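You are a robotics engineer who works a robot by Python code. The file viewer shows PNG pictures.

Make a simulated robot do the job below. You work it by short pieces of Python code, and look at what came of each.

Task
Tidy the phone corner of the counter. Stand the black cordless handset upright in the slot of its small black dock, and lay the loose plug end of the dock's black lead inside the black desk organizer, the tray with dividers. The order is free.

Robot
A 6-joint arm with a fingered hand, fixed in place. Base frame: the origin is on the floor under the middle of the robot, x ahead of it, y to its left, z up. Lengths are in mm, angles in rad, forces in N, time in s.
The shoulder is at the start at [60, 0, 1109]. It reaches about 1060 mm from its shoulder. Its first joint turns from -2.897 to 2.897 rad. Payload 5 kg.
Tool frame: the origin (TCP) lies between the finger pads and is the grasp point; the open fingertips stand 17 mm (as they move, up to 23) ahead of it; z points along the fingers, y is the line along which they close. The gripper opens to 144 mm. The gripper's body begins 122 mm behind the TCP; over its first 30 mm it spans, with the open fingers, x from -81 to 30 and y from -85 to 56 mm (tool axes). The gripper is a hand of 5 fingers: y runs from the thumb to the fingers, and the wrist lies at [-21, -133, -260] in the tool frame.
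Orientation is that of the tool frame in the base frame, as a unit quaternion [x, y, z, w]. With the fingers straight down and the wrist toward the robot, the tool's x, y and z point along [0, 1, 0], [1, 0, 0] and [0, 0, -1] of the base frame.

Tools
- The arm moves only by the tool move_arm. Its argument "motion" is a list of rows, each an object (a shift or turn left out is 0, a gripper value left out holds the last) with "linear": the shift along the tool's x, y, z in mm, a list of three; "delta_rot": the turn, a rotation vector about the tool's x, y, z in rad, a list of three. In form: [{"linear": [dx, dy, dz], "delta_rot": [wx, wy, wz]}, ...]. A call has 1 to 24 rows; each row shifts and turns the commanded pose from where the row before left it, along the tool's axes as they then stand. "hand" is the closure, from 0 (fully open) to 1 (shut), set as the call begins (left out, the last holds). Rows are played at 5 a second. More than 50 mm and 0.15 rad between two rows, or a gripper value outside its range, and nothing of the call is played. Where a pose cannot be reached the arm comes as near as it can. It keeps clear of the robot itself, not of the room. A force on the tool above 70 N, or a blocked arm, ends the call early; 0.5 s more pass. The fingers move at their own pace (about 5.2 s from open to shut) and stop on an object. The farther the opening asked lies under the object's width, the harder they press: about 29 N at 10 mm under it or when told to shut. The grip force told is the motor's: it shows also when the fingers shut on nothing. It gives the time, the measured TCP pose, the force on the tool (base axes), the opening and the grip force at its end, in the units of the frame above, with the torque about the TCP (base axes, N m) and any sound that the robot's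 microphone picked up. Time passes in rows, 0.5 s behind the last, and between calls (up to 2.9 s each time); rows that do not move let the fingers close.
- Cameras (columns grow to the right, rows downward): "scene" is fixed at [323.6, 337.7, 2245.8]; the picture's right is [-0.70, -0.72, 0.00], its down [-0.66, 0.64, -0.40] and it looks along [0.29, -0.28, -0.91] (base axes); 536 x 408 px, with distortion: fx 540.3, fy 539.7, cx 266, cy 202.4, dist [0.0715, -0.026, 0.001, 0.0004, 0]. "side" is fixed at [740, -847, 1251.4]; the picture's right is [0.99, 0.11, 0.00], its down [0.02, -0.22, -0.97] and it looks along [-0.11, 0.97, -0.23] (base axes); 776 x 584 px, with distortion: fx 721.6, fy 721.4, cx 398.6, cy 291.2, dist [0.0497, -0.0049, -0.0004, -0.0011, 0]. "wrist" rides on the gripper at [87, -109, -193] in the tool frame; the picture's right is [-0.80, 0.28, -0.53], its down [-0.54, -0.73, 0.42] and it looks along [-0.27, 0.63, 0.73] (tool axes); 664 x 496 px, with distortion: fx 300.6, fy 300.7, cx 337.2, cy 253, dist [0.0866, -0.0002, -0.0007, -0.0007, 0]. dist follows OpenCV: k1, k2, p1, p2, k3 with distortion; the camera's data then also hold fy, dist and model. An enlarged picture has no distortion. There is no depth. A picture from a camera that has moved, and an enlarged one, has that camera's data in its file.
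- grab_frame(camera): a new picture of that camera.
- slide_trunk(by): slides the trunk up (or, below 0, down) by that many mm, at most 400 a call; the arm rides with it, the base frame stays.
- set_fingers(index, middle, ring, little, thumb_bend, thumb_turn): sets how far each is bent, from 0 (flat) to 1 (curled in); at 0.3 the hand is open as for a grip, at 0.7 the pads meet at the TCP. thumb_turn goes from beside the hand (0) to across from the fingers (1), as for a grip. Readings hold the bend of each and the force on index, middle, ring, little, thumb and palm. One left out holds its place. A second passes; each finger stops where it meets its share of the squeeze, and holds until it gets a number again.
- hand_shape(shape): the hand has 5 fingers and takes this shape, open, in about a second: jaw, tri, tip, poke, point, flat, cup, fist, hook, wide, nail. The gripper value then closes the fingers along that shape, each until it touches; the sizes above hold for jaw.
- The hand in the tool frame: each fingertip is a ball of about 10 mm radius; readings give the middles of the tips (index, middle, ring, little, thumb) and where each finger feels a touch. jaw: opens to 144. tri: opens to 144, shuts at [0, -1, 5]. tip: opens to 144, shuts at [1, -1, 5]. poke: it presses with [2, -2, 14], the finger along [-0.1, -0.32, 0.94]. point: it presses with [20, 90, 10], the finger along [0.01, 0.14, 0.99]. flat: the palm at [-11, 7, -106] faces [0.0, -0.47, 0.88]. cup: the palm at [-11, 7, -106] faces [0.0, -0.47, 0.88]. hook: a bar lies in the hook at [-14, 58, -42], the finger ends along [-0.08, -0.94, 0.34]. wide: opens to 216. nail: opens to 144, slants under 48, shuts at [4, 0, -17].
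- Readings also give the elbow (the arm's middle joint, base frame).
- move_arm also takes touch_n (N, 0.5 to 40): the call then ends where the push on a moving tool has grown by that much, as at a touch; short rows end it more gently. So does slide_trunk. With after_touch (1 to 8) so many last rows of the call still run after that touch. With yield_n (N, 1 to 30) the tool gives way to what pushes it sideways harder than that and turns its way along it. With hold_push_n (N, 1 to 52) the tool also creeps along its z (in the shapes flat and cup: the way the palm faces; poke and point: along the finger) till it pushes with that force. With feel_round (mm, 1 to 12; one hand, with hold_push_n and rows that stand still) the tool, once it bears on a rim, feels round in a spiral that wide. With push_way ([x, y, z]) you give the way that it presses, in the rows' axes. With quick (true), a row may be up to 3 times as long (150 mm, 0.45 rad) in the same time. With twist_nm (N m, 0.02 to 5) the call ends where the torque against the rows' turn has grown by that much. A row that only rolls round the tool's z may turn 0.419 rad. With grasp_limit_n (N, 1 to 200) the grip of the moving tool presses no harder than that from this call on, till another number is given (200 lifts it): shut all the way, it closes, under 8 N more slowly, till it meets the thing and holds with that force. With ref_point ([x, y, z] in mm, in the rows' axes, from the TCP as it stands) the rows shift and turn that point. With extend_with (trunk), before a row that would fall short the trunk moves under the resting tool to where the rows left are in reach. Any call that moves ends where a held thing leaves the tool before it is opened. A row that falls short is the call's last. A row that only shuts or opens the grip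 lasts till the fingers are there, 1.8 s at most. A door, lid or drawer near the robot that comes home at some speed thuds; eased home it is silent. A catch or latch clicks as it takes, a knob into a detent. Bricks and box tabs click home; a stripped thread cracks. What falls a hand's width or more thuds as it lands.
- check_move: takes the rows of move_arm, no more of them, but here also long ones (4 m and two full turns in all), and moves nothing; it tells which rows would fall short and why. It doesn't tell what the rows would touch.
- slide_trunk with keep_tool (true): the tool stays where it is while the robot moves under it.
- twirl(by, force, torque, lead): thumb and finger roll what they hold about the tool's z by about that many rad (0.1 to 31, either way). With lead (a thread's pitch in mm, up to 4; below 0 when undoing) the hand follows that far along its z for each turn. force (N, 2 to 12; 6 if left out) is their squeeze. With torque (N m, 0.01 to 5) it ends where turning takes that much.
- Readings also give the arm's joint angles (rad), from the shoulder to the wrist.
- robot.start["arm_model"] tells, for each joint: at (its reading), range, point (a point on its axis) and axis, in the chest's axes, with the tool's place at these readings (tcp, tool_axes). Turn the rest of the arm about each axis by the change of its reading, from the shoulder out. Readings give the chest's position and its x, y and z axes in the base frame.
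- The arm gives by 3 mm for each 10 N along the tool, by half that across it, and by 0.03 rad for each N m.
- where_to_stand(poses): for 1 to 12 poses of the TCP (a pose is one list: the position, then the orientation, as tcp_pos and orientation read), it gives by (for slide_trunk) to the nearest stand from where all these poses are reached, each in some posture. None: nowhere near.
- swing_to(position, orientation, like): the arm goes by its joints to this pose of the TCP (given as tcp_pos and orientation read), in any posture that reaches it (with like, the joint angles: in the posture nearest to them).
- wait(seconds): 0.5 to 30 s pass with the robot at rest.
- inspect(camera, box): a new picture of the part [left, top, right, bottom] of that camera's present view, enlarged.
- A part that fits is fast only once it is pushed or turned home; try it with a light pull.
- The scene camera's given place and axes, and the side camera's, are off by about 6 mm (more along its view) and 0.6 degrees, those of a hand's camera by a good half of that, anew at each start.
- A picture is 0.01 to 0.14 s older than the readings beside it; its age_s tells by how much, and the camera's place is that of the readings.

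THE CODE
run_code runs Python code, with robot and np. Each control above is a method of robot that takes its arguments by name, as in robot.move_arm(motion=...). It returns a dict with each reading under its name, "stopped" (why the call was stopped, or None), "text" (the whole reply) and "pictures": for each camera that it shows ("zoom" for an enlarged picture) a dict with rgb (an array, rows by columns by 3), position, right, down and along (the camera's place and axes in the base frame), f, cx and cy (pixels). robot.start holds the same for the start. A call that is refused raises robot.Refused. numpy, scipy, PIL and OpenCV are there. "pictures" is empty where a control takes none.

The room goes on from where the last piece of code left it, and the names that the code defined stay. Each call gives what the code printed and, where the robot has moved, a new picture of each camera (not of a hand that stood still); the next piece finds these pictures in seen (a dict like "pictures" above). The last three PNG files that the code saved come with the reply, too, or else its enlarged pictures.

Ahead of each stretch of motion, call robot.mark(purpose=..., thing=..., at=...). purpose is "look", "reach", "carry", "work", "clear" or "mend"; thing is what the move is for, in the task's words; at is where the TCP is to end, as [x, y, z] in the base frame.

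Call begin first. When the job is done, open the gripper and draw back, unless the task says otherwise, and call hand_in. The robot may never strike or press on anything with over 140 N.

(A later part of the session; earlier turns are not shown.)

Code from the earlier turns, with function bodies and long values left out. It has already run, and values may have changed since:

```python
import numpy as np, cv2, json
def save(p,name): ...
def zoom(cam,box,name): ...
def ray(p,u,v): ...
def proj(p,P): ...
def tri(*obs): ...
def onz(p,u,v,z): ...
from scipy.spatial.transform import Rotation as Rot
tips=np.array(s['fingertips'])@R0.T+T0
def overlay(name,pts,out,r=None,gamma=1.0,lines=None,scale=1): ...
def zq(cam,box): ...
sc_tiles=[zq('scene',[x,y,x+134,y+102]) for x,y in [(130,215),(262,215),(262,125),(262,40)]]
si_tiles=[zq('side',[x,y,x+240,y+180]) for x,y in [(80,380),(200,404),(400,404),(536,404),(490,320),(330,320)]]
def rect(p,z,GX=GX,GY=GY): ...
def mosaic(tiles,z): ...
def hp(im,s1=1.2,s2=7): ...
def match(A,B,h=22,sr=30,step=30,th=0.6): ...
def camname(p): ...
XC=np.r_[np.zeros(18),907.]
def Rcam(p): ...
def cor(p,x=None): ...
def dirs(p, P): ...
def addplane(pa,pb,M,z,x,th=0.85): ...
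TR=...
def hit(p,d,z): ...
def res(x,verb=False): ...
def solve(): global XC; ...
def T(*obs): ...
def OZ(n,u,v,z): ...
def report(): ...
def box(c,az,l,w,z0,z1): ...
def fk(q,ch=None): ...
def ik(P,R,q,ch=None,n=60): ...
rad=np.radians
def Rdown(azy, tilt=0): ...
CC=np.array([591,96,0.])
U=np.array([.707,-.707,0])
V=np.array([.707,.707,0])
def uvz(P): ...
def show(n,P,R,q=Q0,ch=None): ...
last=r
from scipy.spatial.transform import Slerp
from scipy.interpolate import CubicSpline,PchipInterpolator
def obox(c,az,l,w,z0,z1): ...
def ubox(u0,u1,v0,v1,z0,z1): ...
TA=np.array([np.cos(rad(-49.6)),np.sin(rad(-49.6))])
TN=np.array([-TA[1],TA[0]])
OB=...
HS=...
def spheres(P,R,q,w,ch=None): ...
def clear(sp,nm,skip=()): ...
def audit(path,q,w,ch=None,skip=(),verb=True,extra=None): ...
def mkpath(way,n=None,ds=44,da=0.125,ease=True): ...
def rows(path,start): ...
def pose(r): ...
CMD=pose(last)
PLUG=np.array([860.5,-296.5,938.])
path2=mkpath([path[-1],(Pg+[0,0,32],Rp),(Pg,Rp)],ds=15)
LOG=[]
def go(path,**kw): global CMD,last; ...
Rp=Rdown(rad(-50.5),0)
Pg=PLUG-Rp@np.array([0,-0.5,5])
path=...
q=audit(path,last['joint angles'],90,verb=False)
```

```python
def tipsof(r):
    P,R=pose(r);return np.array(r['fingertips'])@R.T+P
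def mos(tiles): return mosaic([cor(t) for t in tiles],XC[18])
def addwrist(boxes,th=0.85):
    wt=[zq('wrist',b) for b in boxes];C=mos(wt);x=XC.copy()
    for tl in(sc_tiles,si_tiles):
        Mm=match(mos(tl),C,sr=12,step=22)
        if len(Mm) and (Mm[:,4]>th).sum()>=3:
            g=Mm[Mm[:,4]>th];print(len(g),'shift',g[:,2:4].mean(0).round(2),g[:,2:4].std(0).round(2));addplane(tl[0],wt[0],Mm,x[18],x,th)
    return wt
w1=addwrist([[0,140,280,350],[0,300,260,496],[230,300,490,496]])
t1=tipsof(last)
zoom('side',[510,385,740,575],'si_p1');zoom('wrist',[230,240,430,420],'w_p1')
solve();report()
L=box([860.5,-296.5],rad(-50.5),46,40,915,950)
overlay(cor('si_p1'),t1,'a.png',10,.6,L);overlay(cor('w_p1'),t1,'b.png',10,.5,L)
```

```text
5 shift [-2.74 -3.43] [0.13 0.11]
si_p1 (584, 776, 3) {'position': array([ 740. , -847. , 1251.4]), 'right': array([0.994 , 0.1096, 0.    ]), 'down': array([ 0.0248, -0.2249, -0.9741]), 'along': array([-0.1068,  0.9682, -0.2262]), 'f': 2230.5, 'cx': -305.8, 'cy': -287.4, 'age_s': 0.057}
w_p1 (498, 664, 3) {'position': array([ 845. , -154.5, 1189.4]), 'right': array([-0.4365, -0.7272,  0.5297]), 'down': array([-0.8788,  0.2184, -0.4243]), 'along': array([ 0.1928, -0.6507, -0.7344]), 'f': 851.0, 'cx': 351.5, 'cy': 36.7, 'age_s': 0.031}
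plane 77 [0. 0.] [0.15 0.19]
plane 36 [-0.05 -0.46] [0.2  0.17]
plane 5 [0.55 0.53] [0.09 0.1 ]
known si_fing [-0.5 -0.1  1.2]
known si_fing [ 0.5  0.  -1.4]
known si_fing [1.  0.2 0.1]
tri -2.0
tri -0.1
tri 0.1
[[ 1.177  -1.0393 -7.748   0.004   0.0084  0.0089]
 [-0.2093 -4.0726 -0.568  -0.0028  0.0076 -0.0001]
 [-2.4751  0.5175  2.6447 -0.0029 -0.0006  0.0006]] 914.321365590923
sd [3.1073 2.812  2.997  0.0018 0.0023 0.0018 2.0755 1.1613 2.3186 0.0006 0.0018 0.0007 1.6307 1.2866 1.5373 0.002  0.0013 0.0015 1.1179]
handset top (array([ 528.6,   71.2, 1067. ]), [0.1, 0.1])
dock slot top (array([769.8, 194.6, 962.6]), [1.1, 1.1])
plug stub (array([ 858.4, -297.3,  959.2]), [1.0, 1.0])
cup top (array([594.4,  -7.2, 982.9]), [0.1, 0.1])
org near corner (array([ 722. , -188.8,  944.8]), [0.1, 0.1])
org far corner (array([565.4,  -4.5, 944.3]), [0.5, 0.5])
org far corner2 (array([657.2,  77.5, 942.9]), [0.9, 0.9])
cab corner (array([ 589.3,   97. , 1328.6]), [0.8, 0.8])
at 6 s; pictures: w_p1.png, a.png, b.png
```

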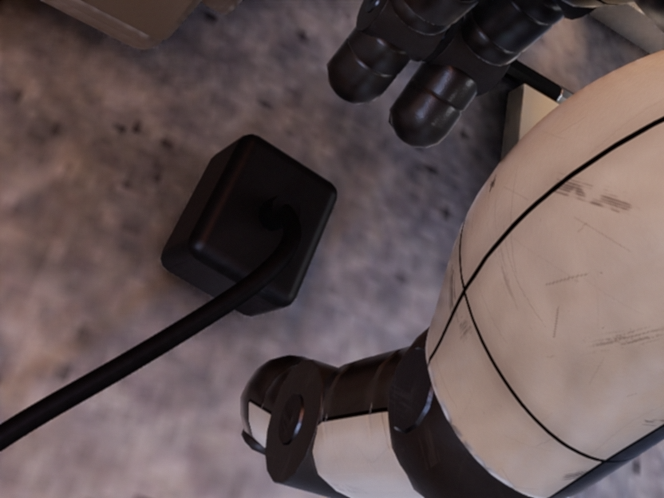

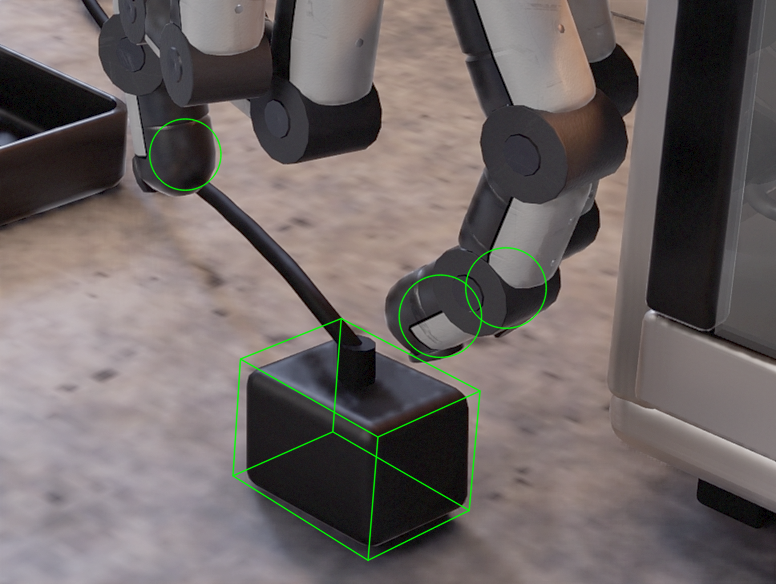

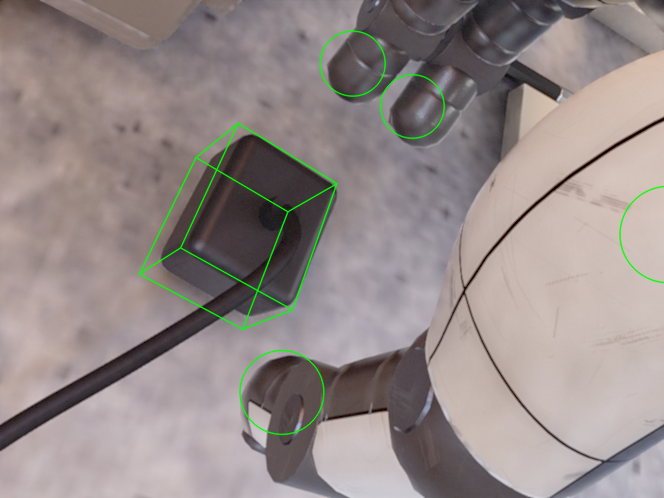

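```python
P1,R1=pose(last);ft=np.array(last['fingertips'])
ext=2.5
bi=P1+R1@(ft[0]+ext*np.array([0,-.65,.76]));bm=P1+R1@(ft[1]+ext*np.array([0,-.75,.66]));bt=P1+R1@(ft[4]+ext*np.array([0,.2,.98]))
KN=[('si_fing',156,392,tips[4]+[-.7,0,-2.3],1.0),('si_fing',582,314,tips[3]+[1.2,0,-2],2),('si_fing',604,395,tips[2]+[0,0,-2.4],1.5),
    ('w_p1',357,73,bi,.7),('w_p1',419,117,bm,.7),('w_p1',283,398,bt,1),('si_p1',181,160,bt,.7),('si_p1',425,318,bm,.7)]
TR+=[[('w_p1',280,216),('si_plug',360,142)]]
solve();report()
print(T(('w_p1',280,216),('si_plug',360,142),('sc_plug',267,122)))
L=box([858,-297],rad(-50.5),44,38,915,949)
overlay(cor('si_p1'),[bi,bm,bt],'a.png',9.5,.6,L);overlay(cor('w_p1'),[bi,bm,bt],'b.png',9.5,.5,L)
```

```text
plane 77 [0. 0.] [0.15 0.19]
plane 36 [-0.42 -0.93] [0.2  0.17]
plane 5 [0.08 1.06] [0.11 0.11]
known si_fing [-1.  -0.3  0.2]
known si_fing [ 1.6  0.2 -2.2]
known si_fing [ 0.9  0.1 -1. ]
known w_p1 [-0.1  0.1 -0.1]
known w_p1 [ 0.5  0.5 -0.4]
known w_p1 [-0.2 -1.2  0.6]
known si_p1 [-0.1 -0.  -0. ]
known si_p1 [0.5 0.1 0.5]
tri -2.0
tri -0.1
tri 0.2
tri -1.9
[[ 0.9834 -0.6564 -9.3107  0.0034  0.0071  0.0066]
 [ 2.7855 -3.1872 -0.1248 -0.003   0.0051 -0.0007]
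 [-5.1181 -0.6284  2.752  -0.0027 -0.0016 -0.0013]] 912.534036678415
sd [3.0373 2.6648 2.1907 0.0018 0.0021 0.0014 1.1453 0.6781 1.2901 0.0006 0.0013 0.0006 0.5086 0.609  1.0141 0.0017 0.0012 0.0011 0.4843]
handset top (array([ 528.9,   72.9, 1065.5]), [0.1, 0.1])
dock slot top (array([770.2, 197.1, 960.9]), [1.0, 1.0])
plug stub (array([ 860.2, -295.3,  957.6]), [1.0, 1.0])
cup top (array([595. ,  -5.5, 981.2]), [0.1, 0.1])
org near corner (array([ 723.2, -187. ,  943.1]), [0.1, 0.1])
org far corner (array([566. ,  -2.9, 942.6]), [0.5, 0.5])
org far corner2 (array([657.8,  79.6, 941.1]), [0.9, 0.9])
cab corner (array([ 589.7,   98.6, 1327.6]), [0.7, 0.7])
(array([ 860.1, -295.2,  957.6]), [1.1, 1.1, 0.7])
at 6 s; pictures: a.png, b.png
```

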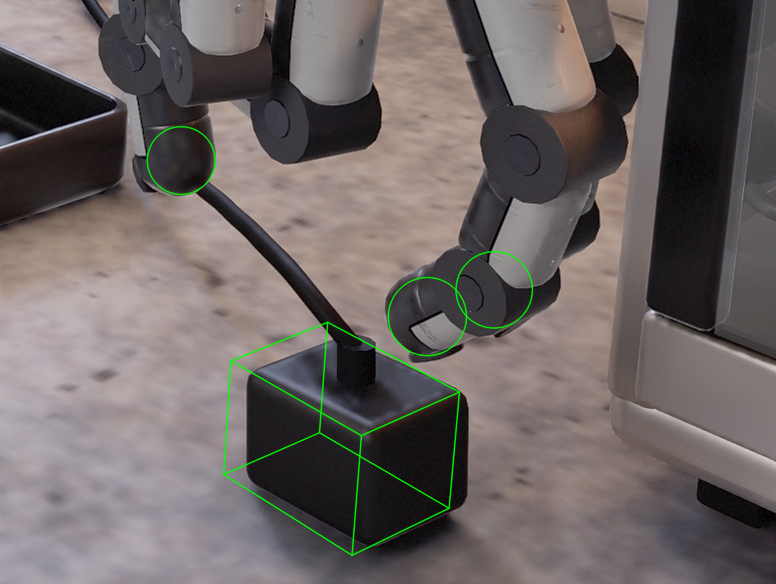

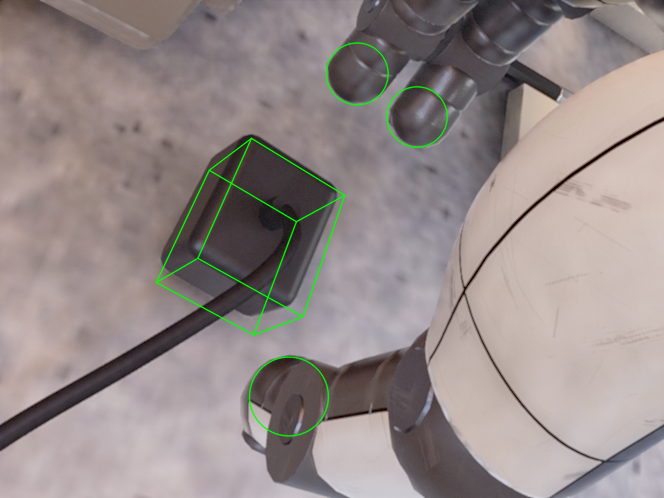

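```python
Pg=np.array([860.3,-295.2,945.5])
path=mkpath([CMD,(Pg+[-.5,0,26],Rp),(Pg,Rp)],ds=16)
r=go(path)
if not r['stopped'] and max(r['finger forces'])<1:
    r=go([CMD]*5,hand=0.85,grasp_limit_n=12)
```

```text
time_s: 8.1
tcp_pos: [860.7, -295.1, 945.7]
orientation: [0.941, 0.337, 0.002, -0.002]
force: [0.5, 0.1, -0.6]
torque: [0.01, -0.04, 0.0]
gripper_width: 75.7
grip_force: 0.1
shape: tri
bend: [0.49, 0.49, 0.95, 0.96, 0.49, 1.0]
finger forces: [0.0, 0.0, 0.0, 0.0, 0.0, 0.0]
fingertips: [[12.1, 48.0, 5.8], [-12.1, 47.5, 6.4], [-34.9, -10.4, -77.5], [-52.0, -11.5, -86.5], [-0.1, -49.1, 4.1]]
joint angles: [0.288, 1.002, 0.0, 0.808, -0.724, 0.969, 0.571]
elbow: [365.2, -90.6, 1267.3]
joints allow a turn about the tool's z of: [0.349, -1.047]
trunk travel left (down, up): [-518.0, 72.0]
chest position: [1.8, -0.4, 1108.2]
chest axes: [[1.0, 0.0, -0.0018], [0.0, 1.0, 0.0003], [0.0018, -0.0003, 1.0]]
err pos [0.4 0.1 0.2] rot [ 0.0051 -0.0024 -0.0016]
time_s: 10.5
tcp_pos: [860.7, -295.3, 945.5]
orientation: [0.941, 0.337, 0.002, -0.002]
force: [-0.3, 0.5, 0.3]
mean force: [0.03, -0.21, 0.02]
torque: [-0.01, 0.01, -0.01]
gripper_width: 37.5
grip_force: 12.5
shape: tri
bend: [0.59, 0.6, 1.0, 1.0, 0.58, 1.0]
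finger forces: [6.7, 7.3, 0.1, 0.0, 12.0, 0.1]
fingertips: [[14.1, 28.9, 6.1], [-11.9, 28.3, 7.0], [-34.4, -7.4, -93.6], [-52.1, -8.1, -100.0], [0.4, -33.9, 4.8]]
touch: [[13.2, 20.6, 6.2], [-12.3, 20.8, 6.5], -, -, [-0.3, -24.9, 5.2]]
joint angles: [0.29, 1.0, 0.0, 0.808, -0.724, 0.967, 0.571]
elbow: [365.2, -90.6, 1267.3]
joints allow a turn about the tool's z of: [0.349, -1.047]
trunk travel left (down, up): [-518.0, 72.0]
chest position: [1.8, -0.4, 1108.2]
chest axes: [[1.0, 0.0, -0.0019], [0.0, 1.0, 0.0004], [0.0019, -0.0004, 1.0]]
err pos [ 0.4 -0.1  0. ] rot [ 0.0051 -0.0024 -0.0016]
at 10 s; pictures: scene, wrist, side
```

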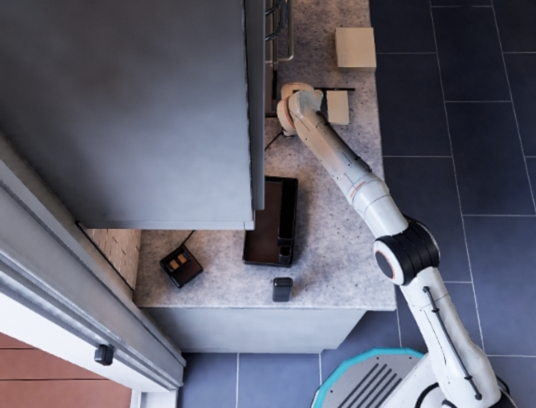

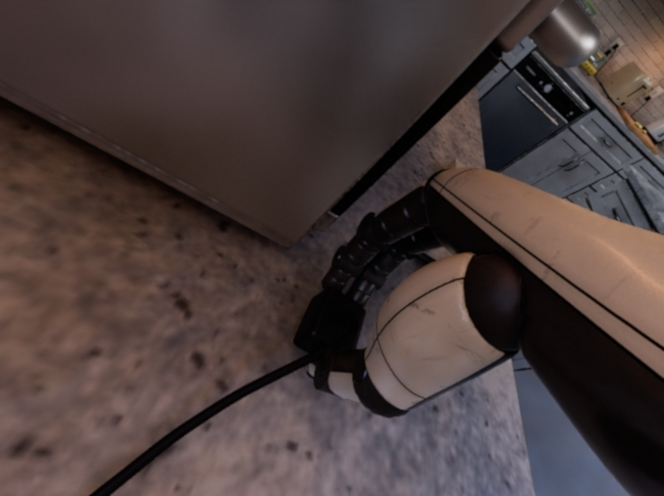

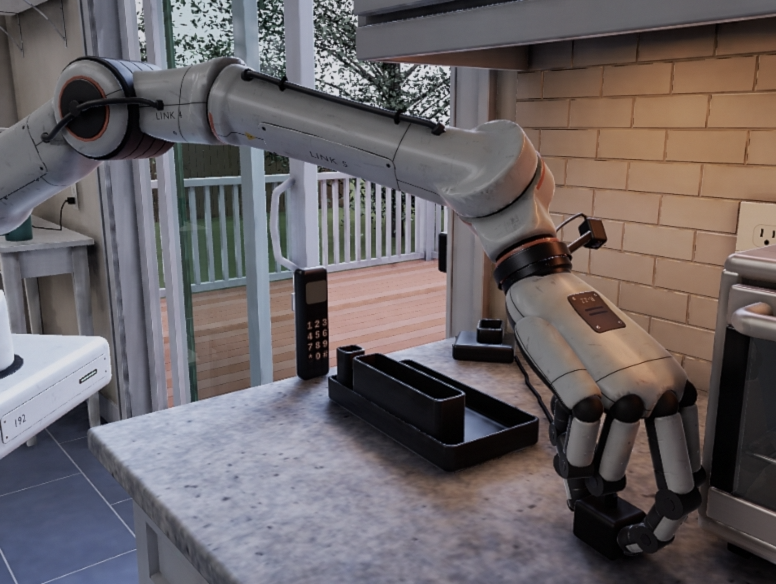

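```python
Pt=np.r_[535*TA+513*TN,949]
Rt=Rdown(rad(-49.6),0)
path=mkpath([CMD,(Pg+[-6,4,22],Rp),([822,-235,990],Rp),([770,-122,994],Rt),(Pt+[2,-3,34],Rt),(Pt+[0,0,14],Rt)],ds=26)
held=np.array([[x,y-2,29,4] for x in(-15,15) for y in(-19,19)],float)
q=audit(path,last['joint angles'],44,extra=held,skip=('counter',))
print(robot.check_move(motion=rows(path,CMD))['text'])
```

```text
0 [ 858. -294.  956.] [ 0.28  1.    0.    0.79 -0.73  0.99  0.55] e0.000 sv0.18 dq0.03 tdoor (19, 'f5')
1 [ 851. -287.  973.] [ 0.28  0.94  0.    0.85 -0.74  1.    0.56] e0.000 sv0.20 dq0.06 tdoor (21, 'f5')
2 [ 839. -267.  983.] [ 0.26  0.86  0.    0.96 -0.76  0.97  0.61] e0.000 sv0.22 dq0.11 tdoor (31, 'f5')
3 [ 827. -245.  989.] [ 0.23  0.79  0.    1.06 -0.78  0.95  0.67] e0.000 sv0.24 dq0.10 toaster (44, 'f5')
4 [ 815. -222.  991.] [ 0.2   0.74  0.    1.16 -0.8   0.93  0.74] e0.000 sv0.26 dq0.09 cab (52, 'fore')
5 [ 805. -198.  992.] [ 0.17  0.69  0.    1.23 -0.83  0.92  0.79] e0.000 sv0.27 dq0.08 tray (38, 'held')
6 [ 795. -174.  993.] [ 0.13  0.64  0.    1.3  -0.85  0.92  0.85] e0.000 sv0.28 dq0.07 tray (19, 'held')
7 [ 785. -151.  994.] [ 0.1   0.6   0.    1.37 -0.88  0.91  0.9 ] e0.000 sv0.29 dq0.06 tbox (15, 'held')
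8 [ 773. -128.  994.] [ 0.06  0.56  0.    1.43 -0.9   0.91  0.95] e0.000 sv0.29 dq0.06 tray (16, 'held')
9 [ 760. -106.  993.] [ 0.03  0.52  0.    1.49 -0.93  0.91  1.01] e0.000 sv0.30 dq0.07 tray (15, 'held')
10 [745. -85. 988.] [-0.01  0.49  0.    1.56 -0.95  0.91  1.07] e0.000 sv0.30 dq0.07 tray (10, 'held')
11 [738. -76. 973.] [-0.02  0.49  0.    1.6  -0.98  0.89  1.13] e0.000 sv0.30 dq0.06 tray (-5, 'held')
12 [737. -75. 963.] [-0.02  0.5   0.    1.61 -0.99  0.87  1.16] e0.000 sv0.30 dq0.03 tray (-15, 'held')
{'cab': (27, 'fore', 9), 'toaster': (27, 'h6', 0), 'thandle': (49, 'h6', 1), 'tray': (-15, 'held', 12), 'tbox': (15, 'held', 7), 'cup': (81, 'h14', 12), 'tdoor': (19, 'f5', 0)}
every row is in reach
fingertips at the last pose, as now bent (base frame): [[764.0, -89.0, 957.0], [745.0, -104.0, 957.0], [705.0, -93.0, 1056.0], [691.0, -103.0, 1063.0], [714.0, -50.0, 959.0]]
at 10 s; pictures: scene, wrist, side
```

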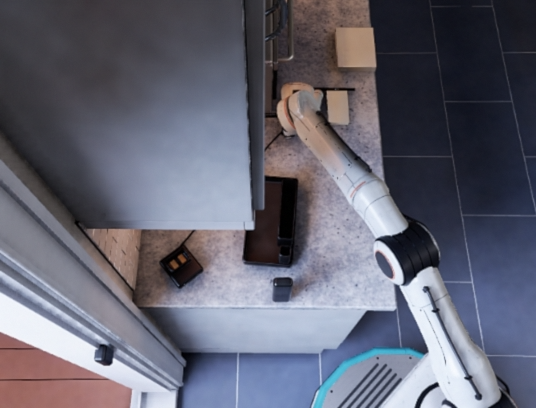

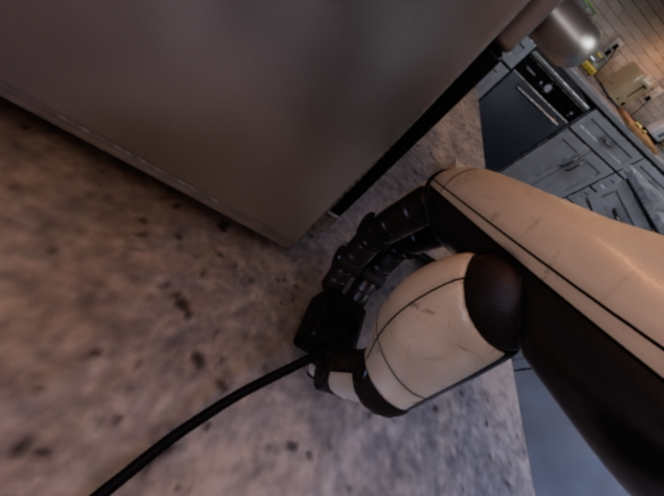

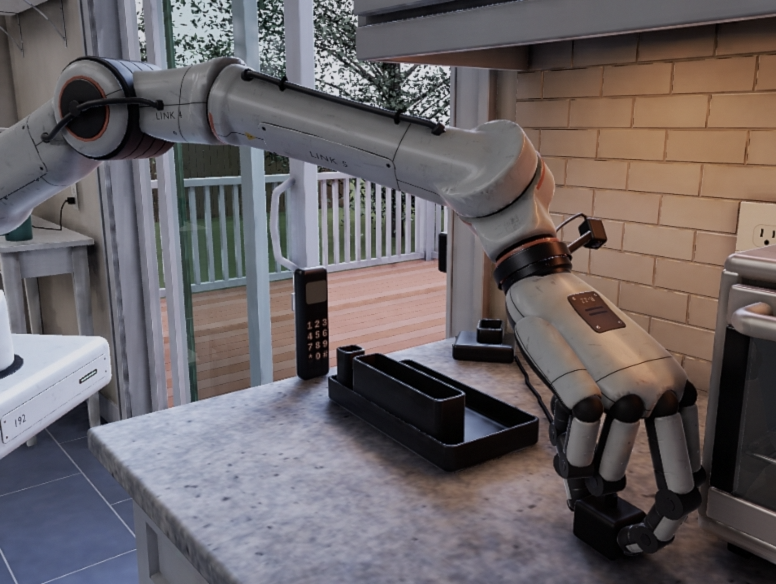

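```python
path=mkpath([CMD,(Pg+[-6,4,22],Rp),([824,-235,987],Rp),([773,-122,990],Rt),(Pt+[5,-6,34],Rt),(Pt+[0,0,18],Rt)],ds=26)
robot.mark(purpose='carry',thing='plug end of the lead',at=Pt.round().tolist())
r=go(path)
```

```text
time_s: 14.0
tcp_pos: [733.0, -75.7, 968.2]
orientation: [0.939, 0.345, -0.001, -0.002]
force: [-0.2, 0.2, -0.8]
torque: [0.02, -0.05, 0.0]
gripper_width: 37.0
grip_force: 12.2
shape: tri
bend: [0.59, 0.6, 1.0, 1.0, 0.58, 1.0]
finger forces: [6.5, 7.0, 0.0, 0.0, 13.4, 0.0]
fingertips: [[14.1, 28.9, 6.1], [-11.9, 28.3, 7.0], [-34.4, -7.4, -93.6], [-52.1, -8.1, -100.0], [-0.3, -34.2, 5.5]]
touch: [[13.3, 20.8, 6.4], [-12.4, 19.2, 6.0], -, -, [0.3, -24.3, 5.0]]
joint angles: [-0.019, 0.478, 0.0, 1.623, -0.977, 0.871, 1.147]
elbow: [258.1, 5.1, 1403.2]
joints allow a turn about the tool's z of: [1.396, -0.524]
trunk travel left (down, up): [-518.0, 72.0]
chest position: [2.0, -1.1, 1107.2]
chest axes: [[1.0, 0.0, -0.0014], [0.0, 1.0, -0.0003], [0.0014, 0.0003, 1.0]]
err pos [-4.4 -0.8  1.2] rot [ 0.0031  0.0033 -0.0009]
at 14 s; pictures: scene, wrist, side
```

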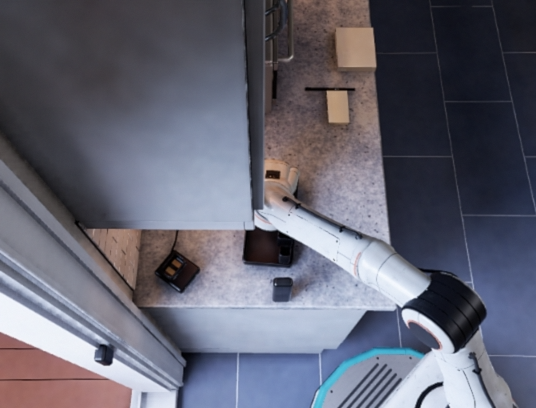

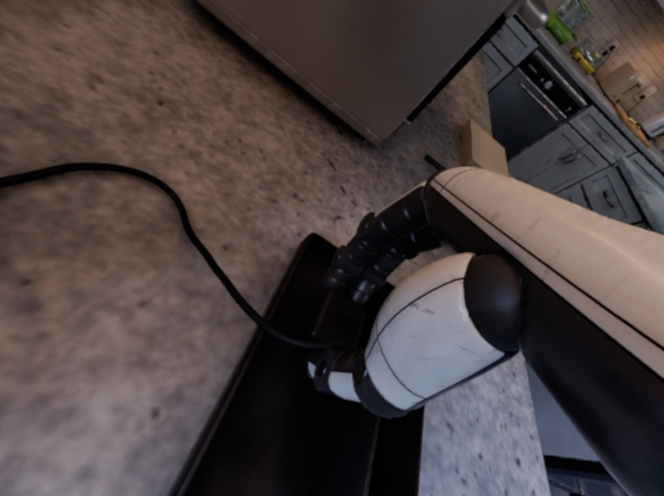

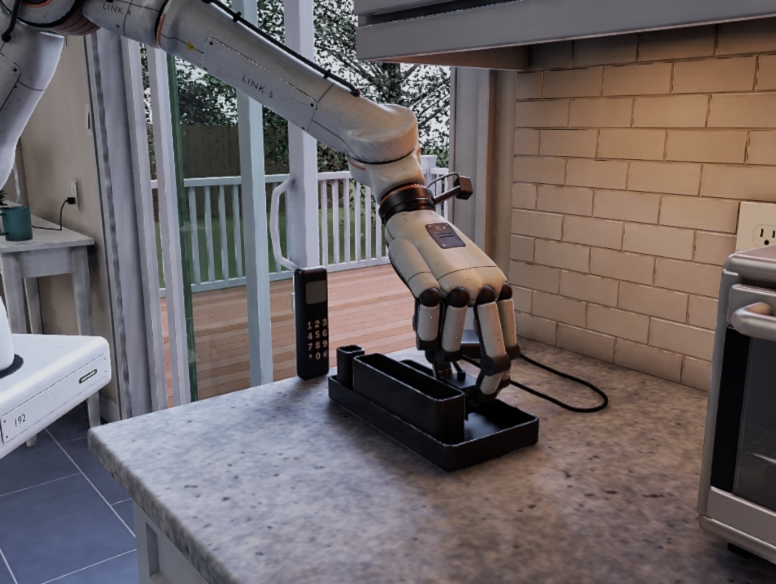

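```python
zoom('scene',[145,225,225,305],'sc_dock3');zoom('side',[400,310,620,460],'si_t1');zoom('wrist',[220,220,440,440],'w_t1')
overlay('sc_dock3',None,'a.png',gamma=.6,scale=2);overlay('si_t1',None,'b.png',gamma=.6);overlay('w_t1',None,'c.png',gamma=.45)
```

```text
sc_dock3 (408, 536, 3) {'position': array([ 323.6,  337.7, 2245.8]), 'right': array([-0.6972, -0.7168,  0.    ]), 'down': array([-0.6556,  0.6377, -0.4043]), 'along': array([ 0.2898, -0.2819, -0.9146]), 'f': 2764.6, 'cx': 681.0, 'cy': -115.4, 'age_s': 0.118}
si_t1 (584, 776, 3) {'position': array([ 740. , -847. , 1251.4]), 'right': array([0.994 , 0.1096, 0.    ]), 'down': array([ 0.0248, -0.2249, -0.9741]), 'along': array([-0.1068,  0.9682, -0.2262]), 'f': 2554.4, 'cx': -5.0, 'cy': -39.6, 'age_s': 0.067}
w_t1 (498, 664, 3) {'position': array([ 731.3,   63. , 1162. ]), 'right': array([-0.4219, -0.7343,  0.5318]), 'down': array([-0.8841,  0.2031, -0.4208]), 'along': array([ 0.201 , -0.6477, -0.7349]), 'f': 698.2, 'cx': 347.9, 'cy': 76.4, 'age_s': 0.042}
at 14 s; pictures: a.png, b.png, c.png
```

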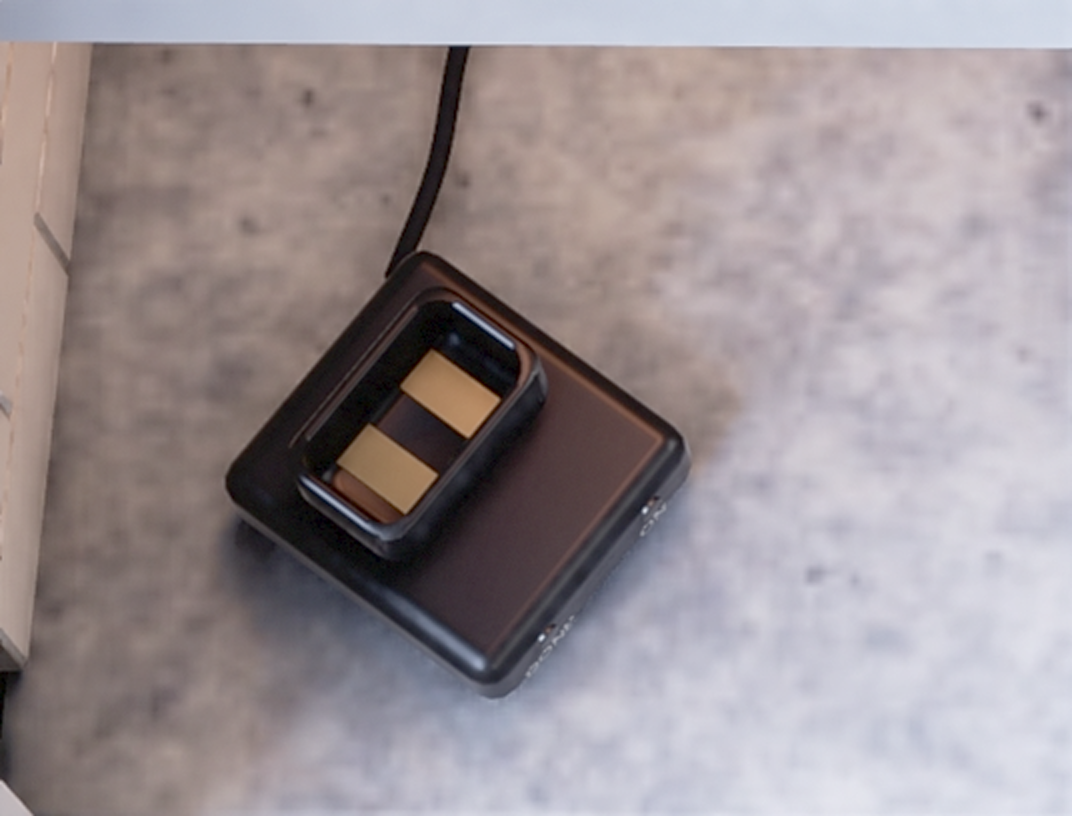

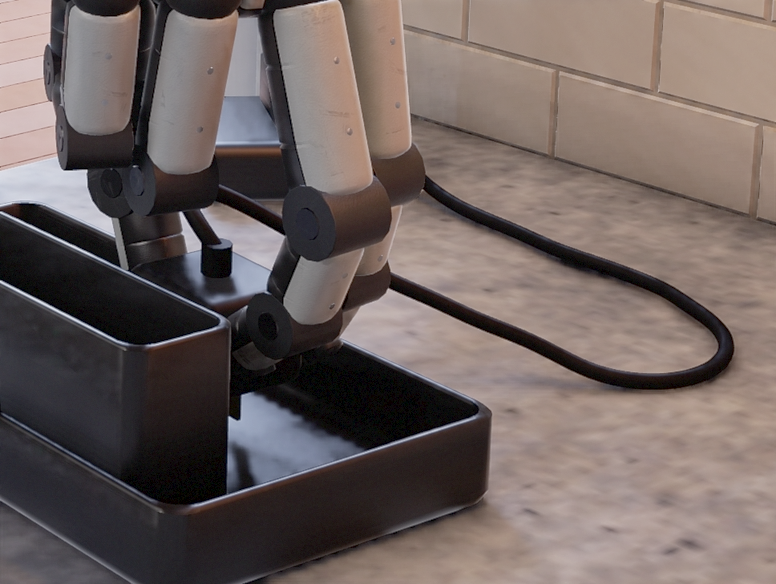

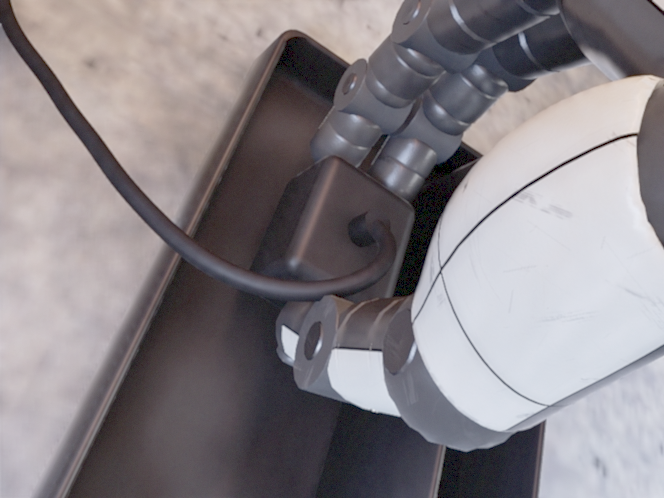

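```python
a=OZ('sc_dock3',487/2,660/2,936);b=OZ('sc_dock3',665/2,441/2,936);print('front edge az',np.degrees(np.arctan2(*(a-b)[1::-1])),OZ('sc_dock3',418/2,411/2,961))
CMD=(pose(last)[0],CMD[1])
path=mkpath([CMD,(np.array([735.5,-74.5,944.]),Rt)],ds=3.2,ease=False)
r=go(path,touch_n=2.5)
```

```text
front edge az 99.1463812892578 [767.1 213.6 961. ]
time_s: 16.2
tcp_pos: [737.5, -74.7, 947.7]
orientation: [0.939, 0.345, 0.0, -0.001]
force: [0.7, -1.1, 0.4]
torque: [-0.03, -0.04, -0.02]
gripper_width: 37.0
grip_force: 12.2
shape: tri
bend: [0.59, 0.6, 1.0, 1.0, 0.58, 1.0]
finger forces: [6.8, 7.3, 0.1, 0.0, 13.9, 0.0]
fingertips: [[13.5, 28.4, 5.9], [-11.9, 28.3, 7.0], [-34.4, -7.4, -93.6], [-52.1, -8.1, -100.0], [-0.3, -34.2, 5.5]]
touch: [[13.1, 21.0, 5.8], [-11.4, 20.9, 6.2], -, -, [-0.4, -25.0, 6.0]]
joint angles: [-0.021, 0.513, 0.0, 1.627, -0.998, 0.84, 1.197]
elbow: [269.2, 3.8, 1399.7]
joints allow a turn about the tool's z of: [1.396, -0.524]
trunk travel left (down, up): [-518.0, 72.0]
chest position: [2.0, -1.0, 1107.2]
chest axes: [[1.0, 0.0, -0.0014], [0.0, 1.0, -0.0003], [0.0014, 0.0003, 1.0]]
stopped in row 8: the force on the tool changed by as much as was asked; the commanded pose now lies on the row's line, as far along as the tool got
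err pos [ 2.  -0.2  3.7] rot [ 0.0019  0.0007 -0.0009]
at 16 s; pictures: scene, wrist, side
```

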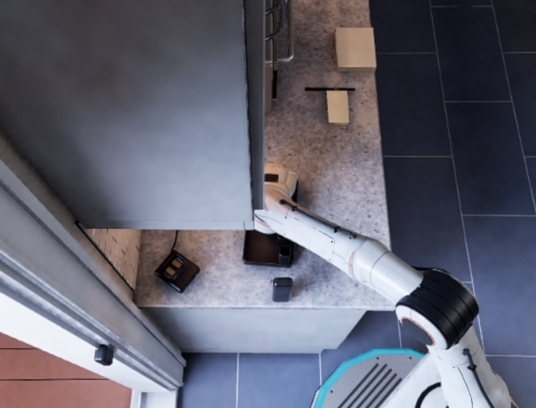

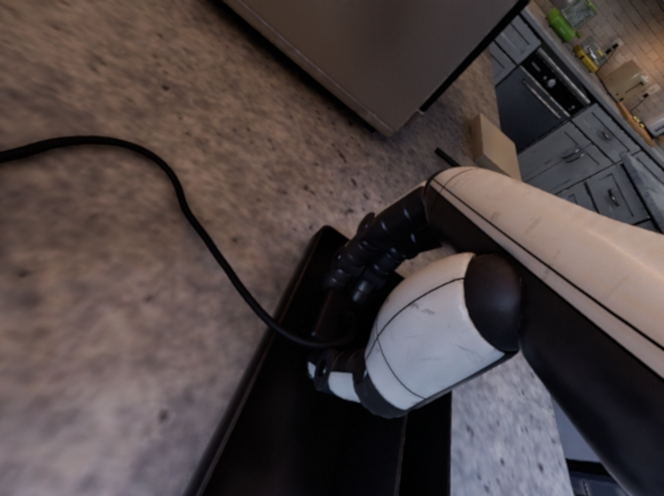

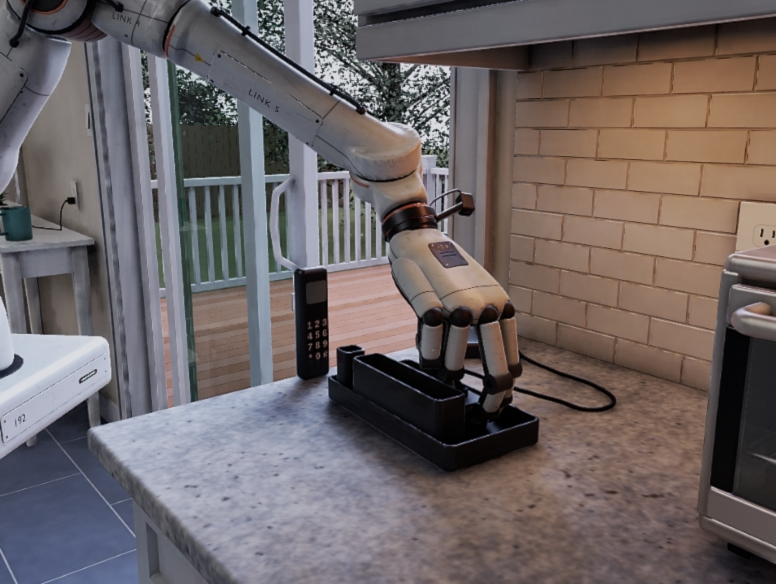

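```python
import re
def getcmd():
    ft=np.array(last['fingertips']);A=[];B=[]
    for d in([0,0,0],[0,0,-30.3],[25.4,0,-10.2],[0,-30.6,0],[-20.5,-12.3,-7.7],[11.3,-21.1,-17.4]):
        t=robot.check_move(motion=[{'linear':d,'delta_rot':[0,0,0]}])['text']
        A.append(ft+d);B.append(np.array(json.loads(re.search(r'\[\[.*\]\]',t).group(0))))
    A=np.vstack(A);B=np.vstack(B);return A,B
A_,B_=getcmd();Pc=(B_-A_@Rt.T).mean(0);print(Pc,(B_-A_@Rt.T).std(0));CMD=(Pc,Rt)
HC=np.array([528.9,72.9]);HAZ=rad(45.7);SL=np.array([767.1,213.6]);SAZ=rad(99.1-180)
OB['handset']=obox(HC,HAZ,45,26,913,1066);OB['dock']=obox(SL-8*np.array([np.cos(rad(9)),np.sin(rad(9))]),rad(9),89,77,913,937);OB['slot']=obox(SL,rad(9),38,56,913,962)
hs_held=lambda R,P:np.array([np.r_[R.T@(np.r_[HC+k*10*np.array([np.cos(HAZ),np.sin(HAZ)]),z]-P),13] for k in(-1,1) for z in(926,960,1000)])
for t in(50,58,65):
    print('--- tilt',t)
    Rh=Rdown(HAZ,rad(t));Ph=np.r_[HC,1038]-Rh@np.array([0.5,-2,6.3]);Ppre=Ph-Rh[:,2]*55
    pa=mkpath([CMD,(CMD[0]+[0,0,42],Rt),([690,-50,1018],Rdown(rad(-20),rad(t*.35))),([620,-8,1052],Rdown(rad(25),rad(t*.8))),(Ppre,Rh)],da=.135)
    q=audit(pa,last['joint angles'],66,verb=(t==58),skip=('counter','tray'));print(len(pa))
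    q=audit(mkpath([pa[-1],(Ph,Rh)],ds=15),q,66,verb=False);print(q.round(2))
    Rd=Rdown(SAZ,rad(t));Pd=np.r_[SL,1038+62]-Rd@np.array([0.5,-2,6.3])
    pc=mkpath([(Ph,Rh),(Ph+[0,0,35],Rh),([600,150,1105],Rdown(rad(-30),rad(t))),(Pd,Rd)],da=.135)
    q=audit(pc,q,44,verb=(t==58),skip=('handset','counter'),extra=hs_held(Rh,Ph));print(len(pc),q.round(2))
```

```text
[737.69303708 -74.6962156  948.02666667] [0.41061741 0.50326432 0.6065934 ]
--- tilt 50
{'cab': (27, 'fore', 1), 'handset': (26, 'f0', 16), 'tbox': (19, 'f4', 0), 'cup': (40, 'f2', 7)}
17
{'handset': (9, 'f2', 3), 'tray': (82, 'h10', 5), 'tbox': (60, 'h10', 4), 'cup': (45, 'h12', 5)}
[ 0.31  0.5   0.    1.69  0.38  1.81 -1.73]
{'cab': (78, 'h0', 18), 'wall': (62, 'f2', 18), 'tray': (66, 'held', 0), 'tbox': (74, 'h10', 0), 'cup': (63, 'h12', 0), 'dock': (38, 'held', 17), 'slot': (13, 'held', 17)}
19 [-0.81  0.09  0.    2.54  2.86  1.22 -2.97]
--- tilt 58
0 [738. -75. 966.] [-0.02  0.5   0.    1.61 -0.99  0.87  1.15] e0.000 sv0.30 dq0.04 tbox (19, 'f4')
1 [737. -75. 993.] [-0.01  0.45  0.    1.6  -0.93  0.87  1.07] e0.000 sv0.30 dq0.08 tbox (23, 'f1')
2 [ 732.  -72. 1002.] [ 0.04  0.38  0.    1.69 -0.77  0.7   0.96] e0.000 sv0.26 dq0.17 tbox (27, 'f1')
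3 [ 721.  -66. 1008.] [ 0.09  0.31  0.    1.78 -0.54  0.54  0.76] e0.000 sv0.21 dq0.23 tbox (24, 'f2')
4 [ 707.  -59. 1012.] [ 0.14  0.26  0.    1.85 -0.18  0.42  0.4 ] e0.000 sv0.17 dq0.37 tbox (20, 'f2')
5 [ 694.  -52. 1016.] [ 0.2   0.22  0.    1.91  0.32  0.39 -0.15] e0.000 sv0.15 dq0.55 tbox (20, 'f2')
6 [ 684.  -47. 1021.] [ 0.26  0.22  0.    1.92  0.64  0.51 -0.59] e0.000 sv0.19 dq0.44 tbox (25, 'f2')
7 [ 674.  -41. 1026.] [ 0.32  0.25  0.    1.88  0.73  0.69 -0.83] e0.000 sv0.25 dq0.25 tbox (31, 'f2')
8 [ 665.  -36. 1031.] [ 0.36  0.29  0.    1.84  0.74  0.87 -1.01] e0.000 sv0.31 dq0.18 tbox (37, 'f2')
9 [ 655.  -31. 1036.] [ 0.4   0.34  0.    1.78  0.72  1.05 -1.14] e0.000 sv0.36 dq0.18 tbox (42, 'f2')
10 [ 645.  -25. 1041.] [ 0.42  0.4   0.    1.72  0.68  1.23 -1.26] e0.000 sv0.38 dq0.18 tbox (47, 'f2')
11 [ 634.  -17. 1046.] [ 0.44  0.46  0.    1.66  0.62  1.4  -1.37] e0.000 sv0.39 dq0.17 cup (51, 'f2')
12 [ 622.   -9. 1051.] [ 0.44  0.52  0.    1.6   0.56  1.57 -1.48] e0.000 sv0.39 dq0.17 tbox (56, 'f1')
13 [ 607.    2. 1057.] [ 0.43  0.57  0.    1.53  0.47  1.74 -1.55] e0.000 sv0.39 dq0.17 tbox (58, 'h10')
14 [ 590.   17. 1063.] [ 0.4   0.62  0.    1.48  0.38  1.9  -1.62] e0.000 sv0.38 dq0.16 handset (54, 'f2')
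15 [ 575.   31. 1068.] [ 0.38  0.65  0.    1.45  0.31  2.02 -1.69] e0.000 sv0.37 dq0.12 handset (37, 'f0')
16 [ 568.   38. 1070.] [ 0.36  0.66  0.    1.44  0.27  2.08 -1.73] e0.000 sv0.37 dq0.06 handset (28, 'f0')
{'cab': (28, 'fore', 1), 'handset': (28, 'f0', 16), 'tbox': (19, 'f4', 0), 'cup': (40, 'f2', 7)}
17
{'handset': (8, 'f2', 4), 'tray': (69, 'h10', 5), 'tbox': (44, 'h8', 5), 'cup': (33, 'h12', 5)}
[ 0.33  0.59  0.    1.63  0.36  1.94 -1.74]
0 [ 534.   70. 1058.] [ 0.33  0.57  0.    1.63  0.34  1.97 -1.73] e0.000 sv0.41 dq0.03 cup (50, 'h12')
1 [ 534.   71. 1079.] [ 0.34  0.51  0.    1.66  0.38  1.95 -1.68] e0.000 sv0.41 dq0.06 tray (69, 'held')
2 [ 536.   73. 1085.] [ 0.37  0.43  0.    1.77  0.5   1.82 -1.6 ] e0.000 sv0.43 dq0.13 tray (71, 'held')
3 [ 539.   78. 1090.] [ 0.38  0.34  0.    1.88  0.63  1.69 -1.52] e0.000 sv0.45 dq0.13 tray (73, 'held')
4 [ 544.   85. 1095.] [ 0.38  0.26  0.    1.99  0.76  1.56 -1.45] e0.000 sv0.45 dq0.14 tray (76, 'held')
5 [ 550.   94. 1098.] [ 0.37  0.17  0.    2.09  0.9   1.41 -1.37] e0.000 sv0.45 dq0.14 tray (79, 'held')
6 [ 557.  104. 1101.] [ 0.34  0.09  0.    2.19  1.05  1.26 -1.3 ] e0.000 sv0.42 dq0.15 tray (81, 'held')
7 [ 565.  114. 1102.] [ 0.29  0.01  0.    2.28  1.22  1.09 -1.24] e0.000 sv0.36 dq0.17 tray (83, 'held')
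8 [ 574.  125. 1104.] [ 0.22 -0.07  0.    2.36  1.42  0.91 -1.19] e0.000 sv0.29 dq0.19 tray (85, 'held')
9 [ 584.  136. 1105.] [ 0.13 -0.13  0.    2.42  1.66  0.71 -1.18] e0.000 sv0.23 dq0.24 tray (86, 'held')
10 [ 594.  145. 1105.] [ 0.01 -0.17  0.    2.46  2.    0.5  -1.27] e0.000 sv0.16 dq0.34 tray (85, 'held')
11 [ 606.  154. 1105.] [-0.11 -0.19  0.    2.47  2.6   0.35 -1.64] e0.000 sv0.11 dq0.60 tray (85, 'held')
12 [ 622.  163. 1105.] [-0.22 -0.16  0.    2.46  2.86  0.35 -2.26] e0.509 sv0.11 dq0.62 tray (85, 'held')
13 [ 643.  172. 1105.] [-0.32 -0.11  0.    2.48  2.86  0.52 -2.6 ] e0.944 sv0.16 dq0.34 dock (73, 'held')
14 [ 667.  181. 1105.] [-0.44 -0.05  0.    2.51  2.86  0.74 -2.75] e1.222 sv0.22 dq0.22 dock (55, 'held')
15 [ 695.  190. 1104.] [-0.56  0.02  0.    2.52  2.86  0.94 -2.8 ] e1.464 sv0.26 dq0.20 dock (41, 'held')
16 [ 725.  199. 1104.] [-0.67  0.08  0.    2.52  2.86  1.11 -2.82] e1.695 sv0.29 dq0.17 slot (20, 'held')
17 [ 749.  207. 1103.] [-0.74  0.13  0.    2.51  2.86  1.22 -2.83] e1.874 sv0.30 dq0.11 slot (13, 'held')
18 [ 762.  211. 1103.] [-0.78  0.15  0.    2.5   2.86  1.27 -2.83] e1.963 sv0.31 dq0.05 slot (13, 'held')
{'wall': (62, 'f2', 18), 'tray': (66, 'held', 0), 'tbox': (61, 'h8', 0), 'cup': (50, 'h12', 0), 'dock': (38, 'held', 17), 'slot': (13, 'held', 17)}
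19 [-0.78  0.15  0.    2.5   2.86  1.27 -2.83]
--- tilt 65
{'cab': (27, 'fore', 1), 'handset': (30, 'f0', 17), 'tbox': (19, 'f4', 0), 'cup': (40, 'f2', 7)}
18
{'counter': (88, 'h10', 5), 'handset': (9, 'f2', 3), 'tray': (58, 'h10', 5), 'tbox': (29, 'h8', 5), 'cup': (23, 'h12', 5)}
[ 0.34  0.67  0.    1.59  0.34  2.05 -1.76]
{'wall': (62, 'f2', 18), 'tray': (66, 'held', 0), 'tbox': (46, 'h8', 0), 'cup': (40, 'h12', 0), 'dock': (38, 'held', 17), 'slot': (13, 'held', 17)}
19 [-0.76  0.22  0.    2.47  2.86  1.35 -2.71]
at 16 s; pictures: scene, wrist, side
```

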